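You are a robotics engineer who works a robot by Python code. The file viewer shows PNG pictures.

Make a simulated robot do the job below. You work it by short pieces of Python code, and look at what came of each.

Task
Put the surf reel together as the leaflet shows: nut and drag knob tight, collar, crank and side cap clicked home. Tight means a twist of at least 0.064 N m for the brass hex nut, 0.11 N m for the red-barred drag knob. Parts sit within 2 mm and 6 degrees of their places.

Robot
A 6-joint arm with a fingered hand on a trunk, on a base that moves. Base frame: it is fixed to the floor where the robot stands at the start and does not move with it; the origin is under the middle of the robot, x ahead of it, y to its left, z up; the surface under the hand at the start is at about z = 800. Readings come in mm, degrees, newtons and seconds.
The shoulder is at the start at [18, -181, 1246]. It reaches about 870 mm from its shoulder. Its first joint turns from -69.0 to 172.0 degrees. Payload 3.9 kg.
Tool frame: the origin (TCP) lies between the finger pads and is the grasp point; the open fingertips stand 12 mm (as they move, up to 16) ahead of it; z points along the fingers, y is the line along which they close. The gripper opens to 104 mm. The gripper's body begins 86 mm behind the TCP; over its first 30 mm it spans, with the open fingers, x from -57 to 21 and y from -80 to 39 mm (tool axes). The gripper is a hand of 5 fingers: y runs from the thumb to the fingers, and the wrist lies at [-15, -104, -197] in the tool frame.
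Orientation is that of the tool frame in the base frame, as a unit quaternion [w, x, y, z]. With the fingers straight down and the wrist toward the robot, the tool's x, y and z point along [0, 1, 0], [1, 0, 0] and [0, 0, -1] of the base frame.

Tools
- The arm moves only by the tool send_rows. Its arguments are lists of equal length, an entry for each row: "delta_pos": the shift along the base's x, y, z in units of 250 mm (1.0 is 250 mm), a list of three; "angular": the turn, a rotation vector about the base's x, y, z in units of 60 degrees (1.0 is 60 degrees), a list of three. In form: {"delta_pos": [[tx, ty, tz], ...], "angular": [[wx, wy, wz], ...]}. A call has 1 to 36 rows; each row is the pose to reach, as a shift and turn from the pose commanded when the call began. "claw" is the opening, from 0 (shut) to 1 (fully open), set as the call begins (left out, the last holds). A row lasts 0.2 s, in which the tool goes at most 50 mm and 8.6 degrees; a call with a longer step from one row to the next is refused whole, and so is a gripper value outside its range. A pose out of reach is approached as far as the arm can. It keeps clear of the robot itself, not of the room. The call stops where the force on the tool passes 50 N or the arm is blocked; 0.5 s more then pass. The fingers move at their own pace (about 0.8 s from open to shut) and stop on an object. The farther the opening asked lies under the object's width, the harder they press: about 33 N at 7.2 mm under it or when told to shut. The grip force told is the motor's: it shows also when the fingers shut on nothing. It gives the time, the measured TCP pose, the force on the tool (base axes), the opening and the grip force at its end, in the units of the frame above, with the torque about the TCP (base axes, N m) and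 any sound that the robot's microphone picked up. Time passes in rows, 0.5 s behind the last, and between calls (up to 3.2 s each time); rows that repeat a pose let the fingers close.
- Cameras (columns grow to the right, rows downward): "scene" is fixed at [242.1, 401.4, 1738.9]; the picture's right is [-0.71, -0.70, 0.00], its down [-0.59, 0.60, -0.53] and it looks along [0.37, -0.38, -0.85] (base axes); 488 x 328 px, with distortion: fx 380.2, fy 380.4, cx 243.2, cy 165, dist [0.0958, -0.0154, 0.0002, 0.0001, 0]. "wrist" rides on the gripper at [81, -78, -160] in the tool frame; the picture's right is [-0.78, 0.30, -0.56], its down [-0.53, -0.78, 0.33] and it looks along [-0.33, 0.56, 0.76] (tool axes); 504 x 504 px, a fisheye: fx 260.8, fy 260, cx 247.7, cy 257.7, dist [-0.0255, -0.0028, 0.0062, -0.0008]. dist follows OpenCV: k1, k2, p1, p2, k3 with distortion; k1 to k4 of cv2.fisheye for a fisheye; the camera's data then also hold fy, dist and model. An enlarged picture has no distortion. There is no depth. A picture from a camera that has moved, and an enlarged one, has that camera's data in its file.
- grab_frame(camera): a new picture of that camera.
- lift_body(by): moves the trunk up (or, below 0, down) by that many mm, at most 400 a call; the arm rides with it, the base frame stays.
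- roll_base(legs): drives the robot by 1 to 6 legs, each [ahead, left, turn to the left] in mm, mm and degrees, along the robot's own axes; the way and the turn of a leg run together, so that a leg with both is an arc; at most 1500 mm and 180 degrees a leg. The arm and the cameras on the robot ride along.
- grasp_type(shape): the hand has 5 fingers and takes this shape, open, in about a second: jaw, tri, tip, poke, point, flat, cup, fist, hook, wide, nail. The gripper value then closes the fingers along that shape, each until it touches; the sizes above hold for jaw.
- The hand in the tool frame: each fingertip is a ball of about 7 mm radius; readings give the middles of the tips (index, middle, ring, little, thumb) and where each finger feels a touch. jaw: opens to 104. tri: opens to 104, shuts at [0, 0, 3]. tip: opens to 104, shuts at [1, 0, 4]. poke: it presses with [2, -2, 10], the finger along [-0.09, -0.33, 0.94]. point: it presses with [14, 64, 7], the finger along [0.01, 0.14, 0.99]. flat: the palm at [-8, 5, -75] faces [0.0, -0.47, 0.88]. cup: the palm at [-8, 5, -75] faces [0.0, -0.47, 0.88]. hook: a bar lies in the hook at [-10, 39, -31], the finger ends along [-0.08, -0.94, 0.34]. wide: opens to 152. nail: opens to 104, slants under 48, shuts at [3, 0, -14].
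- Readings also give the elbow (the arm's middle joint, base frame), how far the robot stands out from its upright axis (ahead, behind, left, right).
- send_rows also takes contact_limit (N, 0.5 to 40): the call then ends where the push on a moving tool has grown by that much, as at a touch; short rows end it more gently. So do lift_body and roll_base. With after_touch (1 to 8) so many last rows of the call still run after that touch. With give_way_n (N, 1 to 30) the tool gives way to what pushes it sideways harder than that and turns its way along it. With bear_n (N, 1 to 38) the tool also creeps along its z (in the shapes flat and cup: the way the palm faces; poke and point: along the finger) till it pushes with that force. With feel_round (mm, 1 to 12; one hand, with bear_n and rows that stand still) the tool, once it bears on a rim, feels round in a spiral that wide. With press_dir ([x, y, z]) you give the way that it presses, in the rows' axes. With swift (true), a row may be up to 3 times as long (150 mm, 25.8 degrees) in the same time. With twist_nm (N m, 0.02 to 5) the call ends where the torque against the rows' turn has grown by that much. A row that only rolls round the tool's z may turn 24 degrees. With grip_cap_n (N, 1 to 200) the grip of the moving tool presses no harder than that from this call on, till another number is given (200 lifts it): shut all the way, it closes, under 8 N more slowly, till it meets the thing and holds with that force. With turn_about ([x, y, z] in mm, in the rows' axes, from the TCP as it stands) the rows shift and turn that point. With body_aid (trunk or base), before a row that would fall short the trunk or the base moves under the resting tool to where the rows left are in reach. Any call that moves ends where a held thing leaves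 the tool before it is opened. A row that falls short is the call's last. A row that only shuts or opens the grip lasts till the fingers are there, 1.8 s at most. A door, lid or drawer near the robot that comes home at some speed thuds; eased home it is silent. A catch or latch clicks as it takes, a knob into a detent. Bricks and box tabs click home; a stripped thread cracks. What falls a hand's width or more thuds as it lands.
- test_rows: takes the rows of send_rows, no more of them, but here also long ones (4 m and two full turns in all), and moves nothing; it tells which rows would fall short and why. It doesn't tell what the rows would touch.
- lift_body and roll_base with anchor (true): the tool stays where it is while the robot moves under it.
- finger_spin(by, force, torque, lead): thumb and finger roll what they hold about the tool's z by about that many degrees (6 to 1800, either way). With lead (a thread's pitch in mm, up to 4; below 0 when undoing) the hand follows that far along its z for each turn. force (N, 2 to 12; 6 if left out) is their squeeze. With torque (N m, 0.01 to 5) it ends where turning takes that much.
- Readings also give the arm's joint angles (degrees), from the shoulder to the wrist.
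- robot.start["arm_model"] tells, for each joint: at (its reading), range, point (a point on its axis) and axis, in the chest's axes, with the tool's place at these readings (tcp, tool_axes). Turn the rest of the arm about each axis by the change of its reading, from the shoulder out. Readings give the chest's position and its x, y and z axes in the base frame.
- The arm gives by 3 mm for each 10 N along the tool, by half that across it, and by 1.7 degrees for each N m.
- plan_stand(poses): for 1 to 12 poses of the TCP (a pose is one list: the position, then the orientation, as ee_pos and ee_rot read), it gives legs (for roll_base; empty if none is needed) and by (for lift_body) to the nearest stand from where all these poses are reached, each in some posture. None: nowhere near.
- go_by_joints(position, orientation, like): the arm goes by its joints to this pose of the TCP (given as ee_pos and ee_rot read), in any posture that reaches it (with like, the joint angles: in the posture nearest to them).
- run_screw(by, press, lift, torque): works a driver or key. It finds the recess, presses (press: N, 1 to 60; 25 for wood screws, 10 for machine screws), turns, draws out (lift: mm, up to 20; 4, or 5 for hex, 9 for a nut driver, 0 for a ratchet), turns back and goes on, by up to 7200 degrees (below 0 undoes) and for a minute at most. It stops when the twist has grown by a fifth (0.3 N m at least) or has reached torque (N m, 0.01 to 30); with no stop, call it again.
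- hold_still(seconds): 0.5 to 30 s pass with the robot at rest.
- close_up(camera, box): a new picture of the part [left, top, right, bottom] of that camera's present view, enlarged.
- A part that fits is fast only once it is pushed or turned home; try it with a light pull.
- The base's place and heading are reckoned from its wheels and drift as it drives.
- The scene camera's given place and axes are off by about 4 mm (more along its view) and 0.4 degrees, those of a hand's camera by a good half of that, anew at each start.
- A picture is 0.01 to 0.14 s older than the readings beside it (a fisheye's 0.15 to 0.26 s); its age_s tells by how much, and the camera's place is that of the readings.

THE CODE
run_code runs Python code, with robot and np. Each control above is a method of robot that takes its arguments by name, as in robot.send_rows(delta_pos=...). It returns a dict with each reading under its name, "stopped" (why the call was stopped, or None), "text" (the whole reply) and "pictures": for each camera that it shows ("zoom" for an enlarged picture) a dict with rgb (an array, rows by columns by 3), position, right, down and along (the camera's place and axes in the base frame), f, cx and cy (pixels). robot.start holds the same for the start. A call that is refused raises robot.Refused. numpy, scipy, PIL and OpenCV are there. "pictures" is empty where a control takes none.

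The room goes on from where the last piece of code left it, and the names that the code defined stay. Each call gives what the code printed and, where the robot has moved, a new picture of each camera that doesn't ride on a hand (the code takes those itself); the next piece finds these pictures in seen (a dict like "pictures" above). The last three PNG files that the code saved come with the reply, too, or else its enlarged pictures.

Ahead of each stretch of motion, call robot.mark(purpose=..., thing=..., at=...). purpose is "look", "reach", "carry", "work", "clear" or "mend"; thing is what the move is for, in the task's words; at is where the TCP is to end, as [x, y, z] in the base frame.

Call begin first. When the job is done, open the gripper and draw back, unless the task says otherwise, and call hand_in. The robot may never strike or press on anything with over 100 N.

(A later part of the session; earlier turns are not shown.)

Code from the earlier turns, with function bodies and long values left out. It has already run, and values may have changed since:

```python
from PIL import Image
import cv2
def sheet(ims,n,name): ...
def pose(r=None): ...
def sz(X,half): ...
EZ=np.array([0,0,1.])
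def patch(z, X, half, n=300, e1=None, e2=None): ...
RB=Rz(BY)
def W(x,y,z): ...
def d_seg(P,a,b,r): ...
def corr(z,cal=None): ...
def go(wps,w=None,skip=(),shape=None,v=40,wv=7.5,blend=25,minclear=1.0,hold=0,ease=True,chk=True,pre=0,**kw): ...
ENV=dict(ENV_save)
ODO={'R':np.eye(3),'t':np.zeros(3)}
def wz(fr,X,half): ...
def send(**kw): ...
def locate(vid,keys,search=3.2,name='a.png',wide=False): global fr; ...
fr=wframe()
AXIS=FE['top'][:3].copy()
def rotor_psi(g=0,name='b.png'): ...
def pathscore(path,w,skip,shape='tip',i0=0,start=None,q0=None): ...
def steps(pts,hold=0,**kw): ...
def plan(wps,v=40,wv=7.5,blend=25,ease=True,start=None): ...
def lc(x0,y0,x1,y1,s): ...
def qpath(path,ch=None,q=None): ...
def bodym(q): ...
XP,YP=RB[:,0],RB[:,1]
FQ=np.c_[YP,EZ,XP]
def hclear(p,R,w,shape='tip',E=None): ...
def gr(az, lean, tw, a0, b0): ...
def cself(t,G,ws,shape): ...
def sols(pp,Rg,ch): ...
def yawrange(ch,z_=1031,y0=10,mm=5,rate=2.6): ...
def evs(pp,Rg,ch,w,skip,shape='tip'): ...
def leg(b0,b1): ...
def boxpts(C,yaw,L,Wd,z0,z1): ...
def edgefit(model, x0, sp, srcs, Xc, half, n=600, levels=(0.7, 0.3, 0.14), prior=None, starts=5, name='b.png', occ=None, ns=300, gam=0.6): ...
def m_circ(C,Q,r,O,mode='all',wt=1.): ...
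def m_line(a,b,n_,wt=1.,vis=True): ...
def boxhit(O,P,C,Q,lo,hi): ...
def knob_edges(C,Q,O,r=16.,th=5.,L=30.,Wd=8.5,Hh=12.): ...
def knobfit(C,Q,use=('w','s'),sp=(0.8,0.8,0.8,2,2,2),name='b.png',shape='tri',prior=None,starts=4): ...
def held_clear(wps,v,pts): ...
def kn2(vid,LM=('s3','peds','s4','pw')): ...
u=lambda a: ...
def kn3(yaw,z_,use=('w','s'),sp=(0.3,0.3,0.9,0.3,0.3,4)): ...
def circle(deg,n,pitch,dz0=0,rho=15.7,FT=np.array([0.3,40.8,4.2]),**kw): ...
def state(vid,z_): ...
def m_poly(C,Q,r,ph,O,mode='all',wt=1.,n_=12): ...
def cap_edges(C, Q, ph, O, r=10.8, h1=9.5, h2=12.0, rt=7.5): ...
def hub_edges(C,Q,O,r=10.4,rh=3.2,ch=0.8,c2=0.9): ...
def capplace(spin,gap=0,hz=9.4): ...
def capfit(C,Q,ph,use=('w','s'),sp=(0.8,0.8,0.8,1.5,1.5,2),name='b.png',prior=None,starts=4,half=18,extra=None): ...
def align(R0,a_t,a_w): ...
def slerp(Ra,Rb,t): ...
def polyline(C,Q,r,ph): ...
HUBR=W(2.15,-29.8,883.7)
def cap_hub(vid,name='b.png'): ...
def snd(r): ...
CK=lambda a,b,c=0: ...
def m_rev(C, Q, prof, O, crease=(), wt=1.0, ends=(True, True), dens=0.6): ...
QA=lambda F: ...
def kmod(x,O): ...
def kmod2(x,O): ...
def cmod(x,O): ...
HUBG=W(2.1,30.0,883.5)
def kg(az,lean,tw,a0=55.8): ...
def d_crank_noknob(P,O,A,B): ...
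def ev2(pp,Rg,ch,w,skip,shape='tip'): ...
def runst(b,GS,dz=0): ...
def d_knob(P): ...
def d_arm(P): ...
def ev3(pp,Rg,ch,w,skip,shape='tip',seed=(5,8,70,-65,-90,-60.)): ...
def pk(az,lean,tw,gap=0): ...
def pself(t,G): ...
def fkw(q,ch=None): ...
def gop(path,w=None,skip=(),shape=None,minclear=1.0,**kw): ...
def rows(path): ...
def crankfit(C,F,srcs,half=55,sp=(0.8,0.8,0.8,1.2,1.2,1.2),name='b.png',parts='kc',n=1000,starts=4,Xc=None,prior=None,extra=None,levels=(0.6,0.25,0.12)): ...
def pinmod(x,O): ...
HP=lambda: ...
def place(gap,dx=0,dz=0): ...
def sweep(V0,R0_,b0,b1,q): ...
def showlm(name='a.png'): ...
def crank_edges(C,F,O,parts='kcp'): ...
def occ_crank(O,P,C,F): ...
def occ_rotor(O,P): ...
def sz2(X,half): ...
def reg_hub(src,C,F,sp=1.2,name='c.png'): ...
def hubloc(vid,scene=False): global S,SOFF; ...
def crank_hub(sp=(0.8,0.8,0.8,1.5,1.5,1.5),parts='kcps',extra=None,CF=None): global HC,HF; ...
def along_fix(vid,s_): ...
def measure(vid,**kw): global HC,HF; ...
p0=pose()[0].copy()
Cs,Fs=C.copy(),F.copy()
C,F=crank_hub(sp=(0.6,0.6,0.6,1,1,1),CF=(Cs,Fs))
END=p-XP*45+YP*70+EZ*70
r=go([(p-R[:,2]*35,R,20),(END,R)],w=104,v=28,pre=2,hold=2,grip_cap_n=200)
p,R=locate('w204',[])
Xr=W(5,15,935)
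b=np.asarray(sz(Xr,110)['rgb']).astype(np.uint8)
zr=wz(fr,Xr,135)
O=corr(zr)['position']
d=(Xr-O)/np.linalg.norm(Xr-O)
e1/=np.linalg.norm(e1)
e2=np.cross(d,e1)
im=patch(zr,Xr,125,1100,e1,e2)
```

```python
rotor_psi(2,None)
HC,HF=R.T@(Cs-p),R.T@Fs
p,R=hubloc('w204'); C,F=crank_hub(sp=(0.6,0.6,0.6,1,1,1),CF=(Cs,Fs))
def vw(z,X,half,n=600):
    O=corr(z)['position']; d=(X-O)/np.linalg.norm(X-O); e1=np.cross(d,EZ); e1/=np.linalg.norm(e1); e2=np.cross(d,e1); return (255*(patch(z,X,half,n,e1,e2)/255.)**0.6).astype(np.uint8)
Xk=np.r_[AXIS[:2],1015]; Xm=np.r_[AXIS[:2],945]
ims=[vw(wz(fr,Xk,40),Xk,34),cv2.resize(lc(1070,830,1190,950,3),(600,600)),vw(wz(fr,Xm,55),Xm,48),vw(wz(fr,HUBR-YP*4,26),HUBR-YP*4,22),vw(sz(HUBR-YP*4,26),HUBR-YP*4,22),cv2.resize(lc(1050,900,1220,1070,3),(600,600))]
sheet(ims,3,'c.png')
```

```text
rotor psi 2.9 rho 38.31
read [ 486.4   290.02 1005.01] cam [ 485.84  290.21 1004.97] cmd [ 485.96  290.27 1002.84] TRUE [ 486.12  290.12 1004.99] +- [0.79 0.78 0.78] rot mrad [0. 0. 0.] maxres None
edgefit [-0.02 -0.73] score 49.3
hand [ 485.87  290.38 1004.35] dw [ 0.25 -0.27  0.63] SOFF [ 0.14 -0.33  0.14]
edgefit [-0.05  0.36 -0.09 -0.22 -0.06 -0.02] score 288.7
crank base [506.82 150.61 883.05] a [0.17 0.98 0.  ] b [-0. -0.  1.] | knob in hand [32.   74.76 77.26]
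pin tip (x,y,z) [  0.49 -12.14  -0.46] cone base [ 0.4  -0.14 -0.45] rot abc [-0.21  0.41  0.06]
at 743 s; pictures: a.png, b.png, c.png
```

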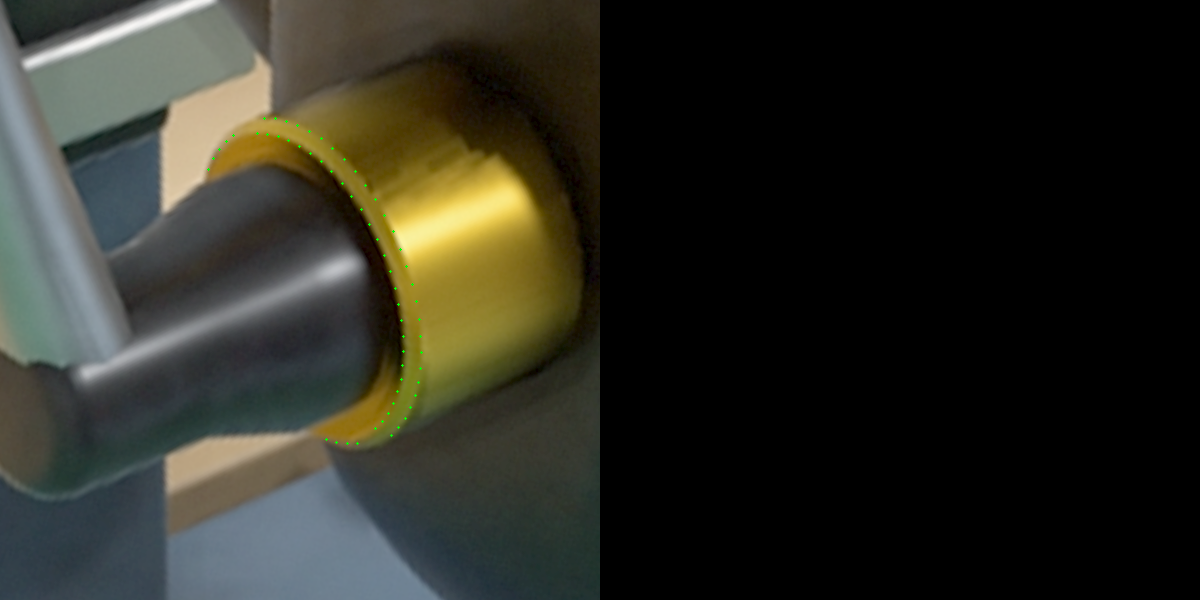

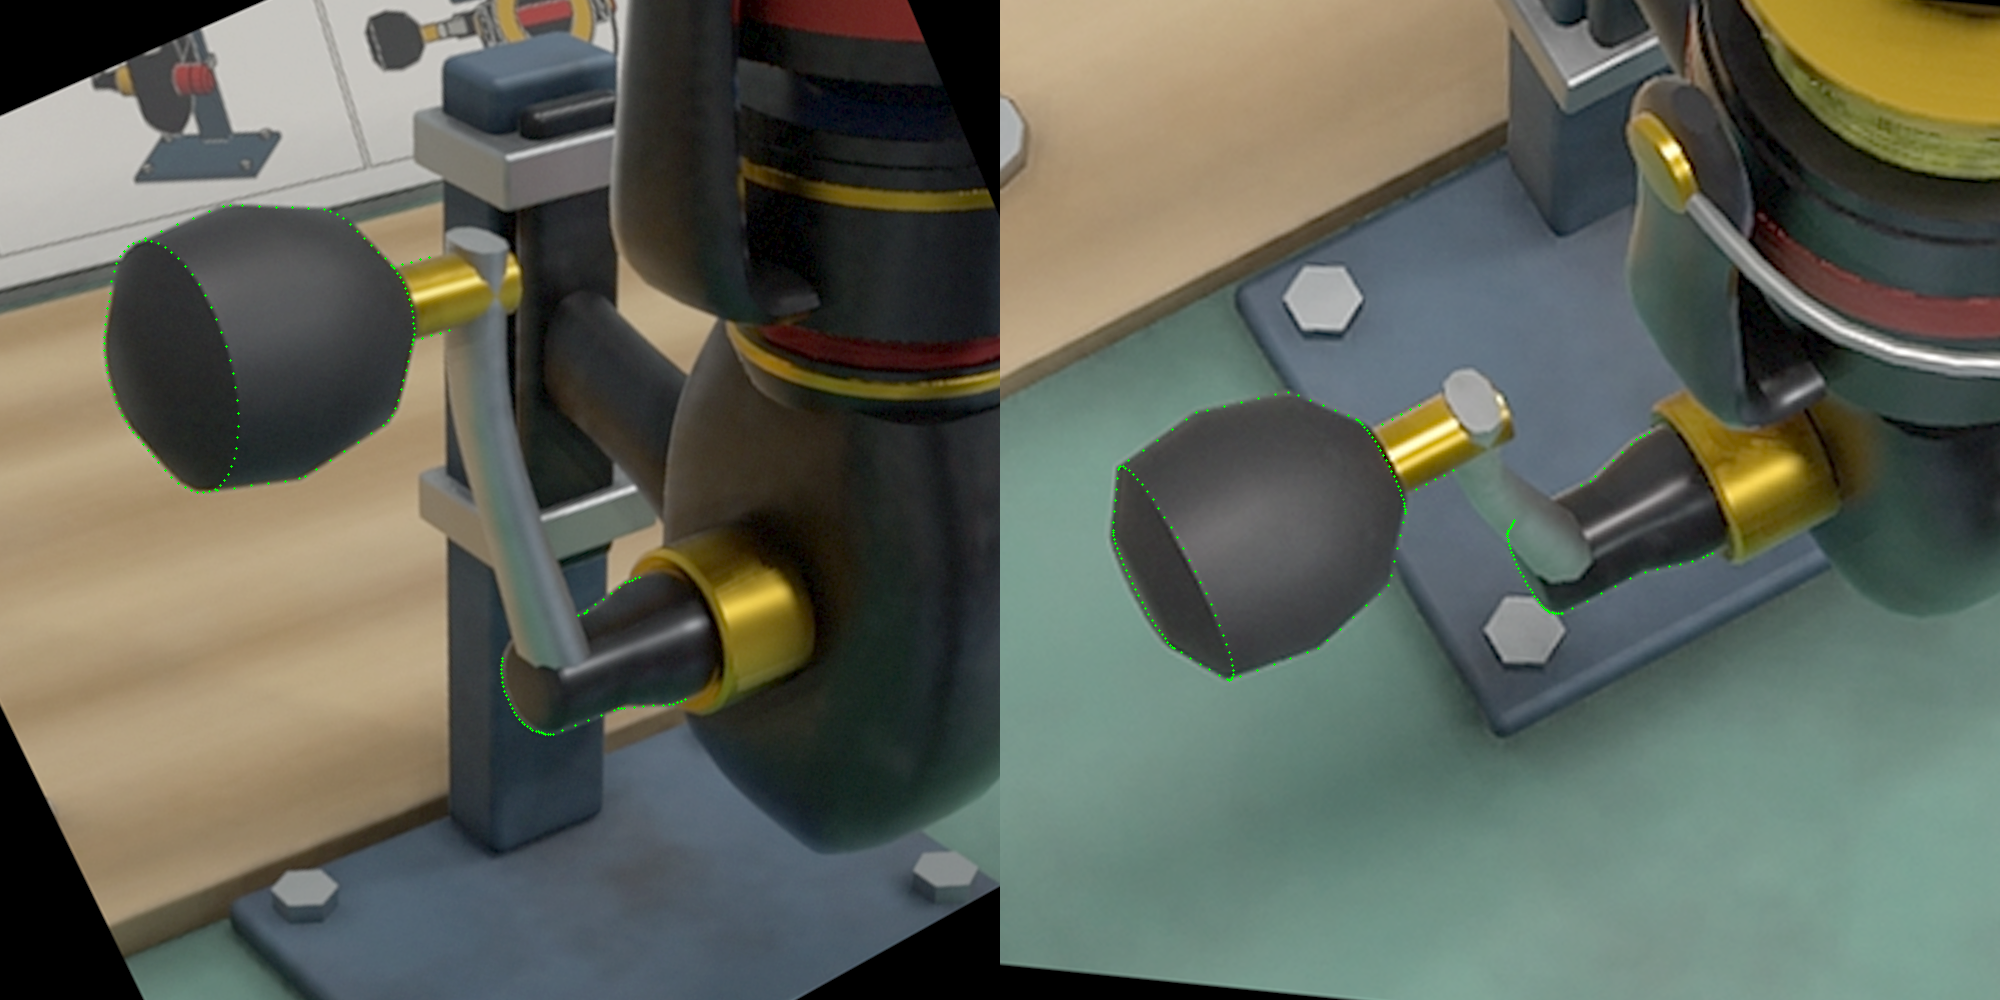

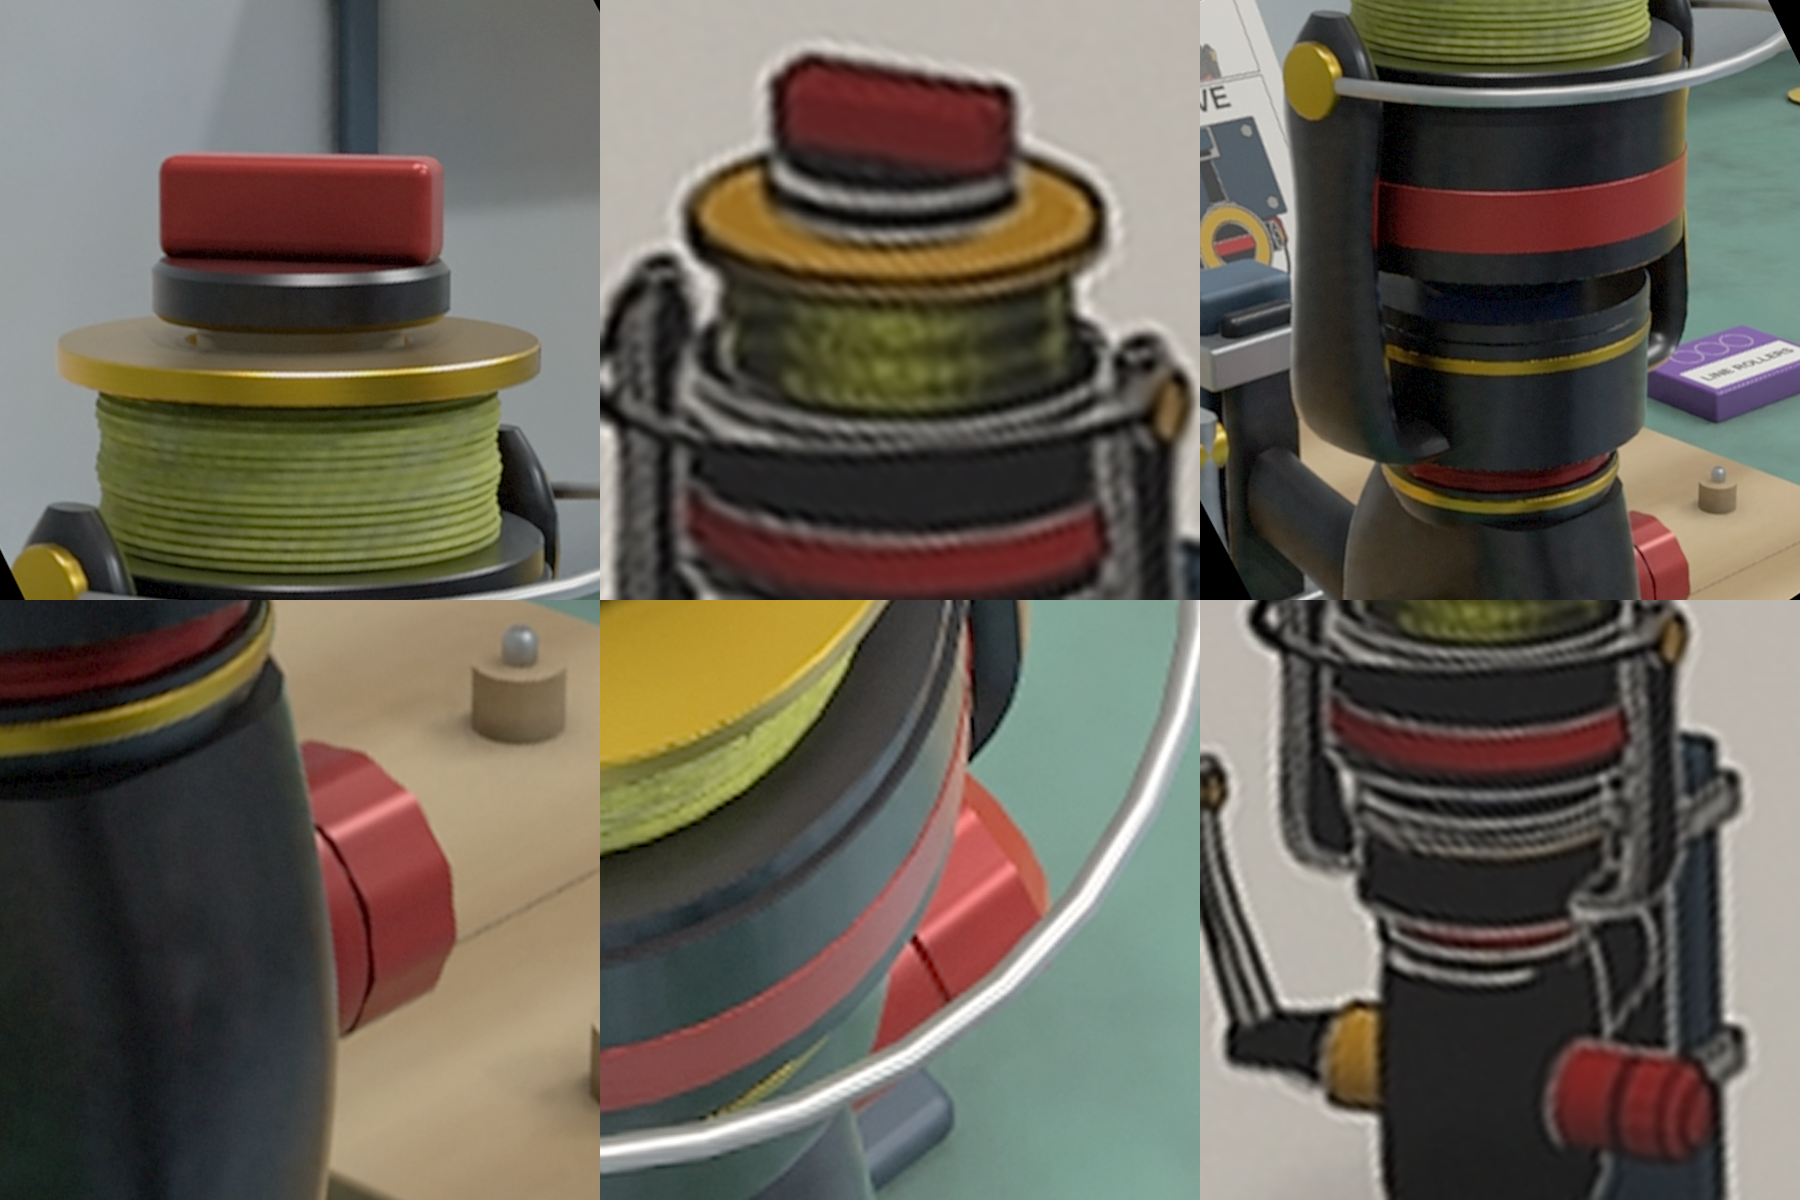

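Request:
hand_in()

```text
Handed in.
```

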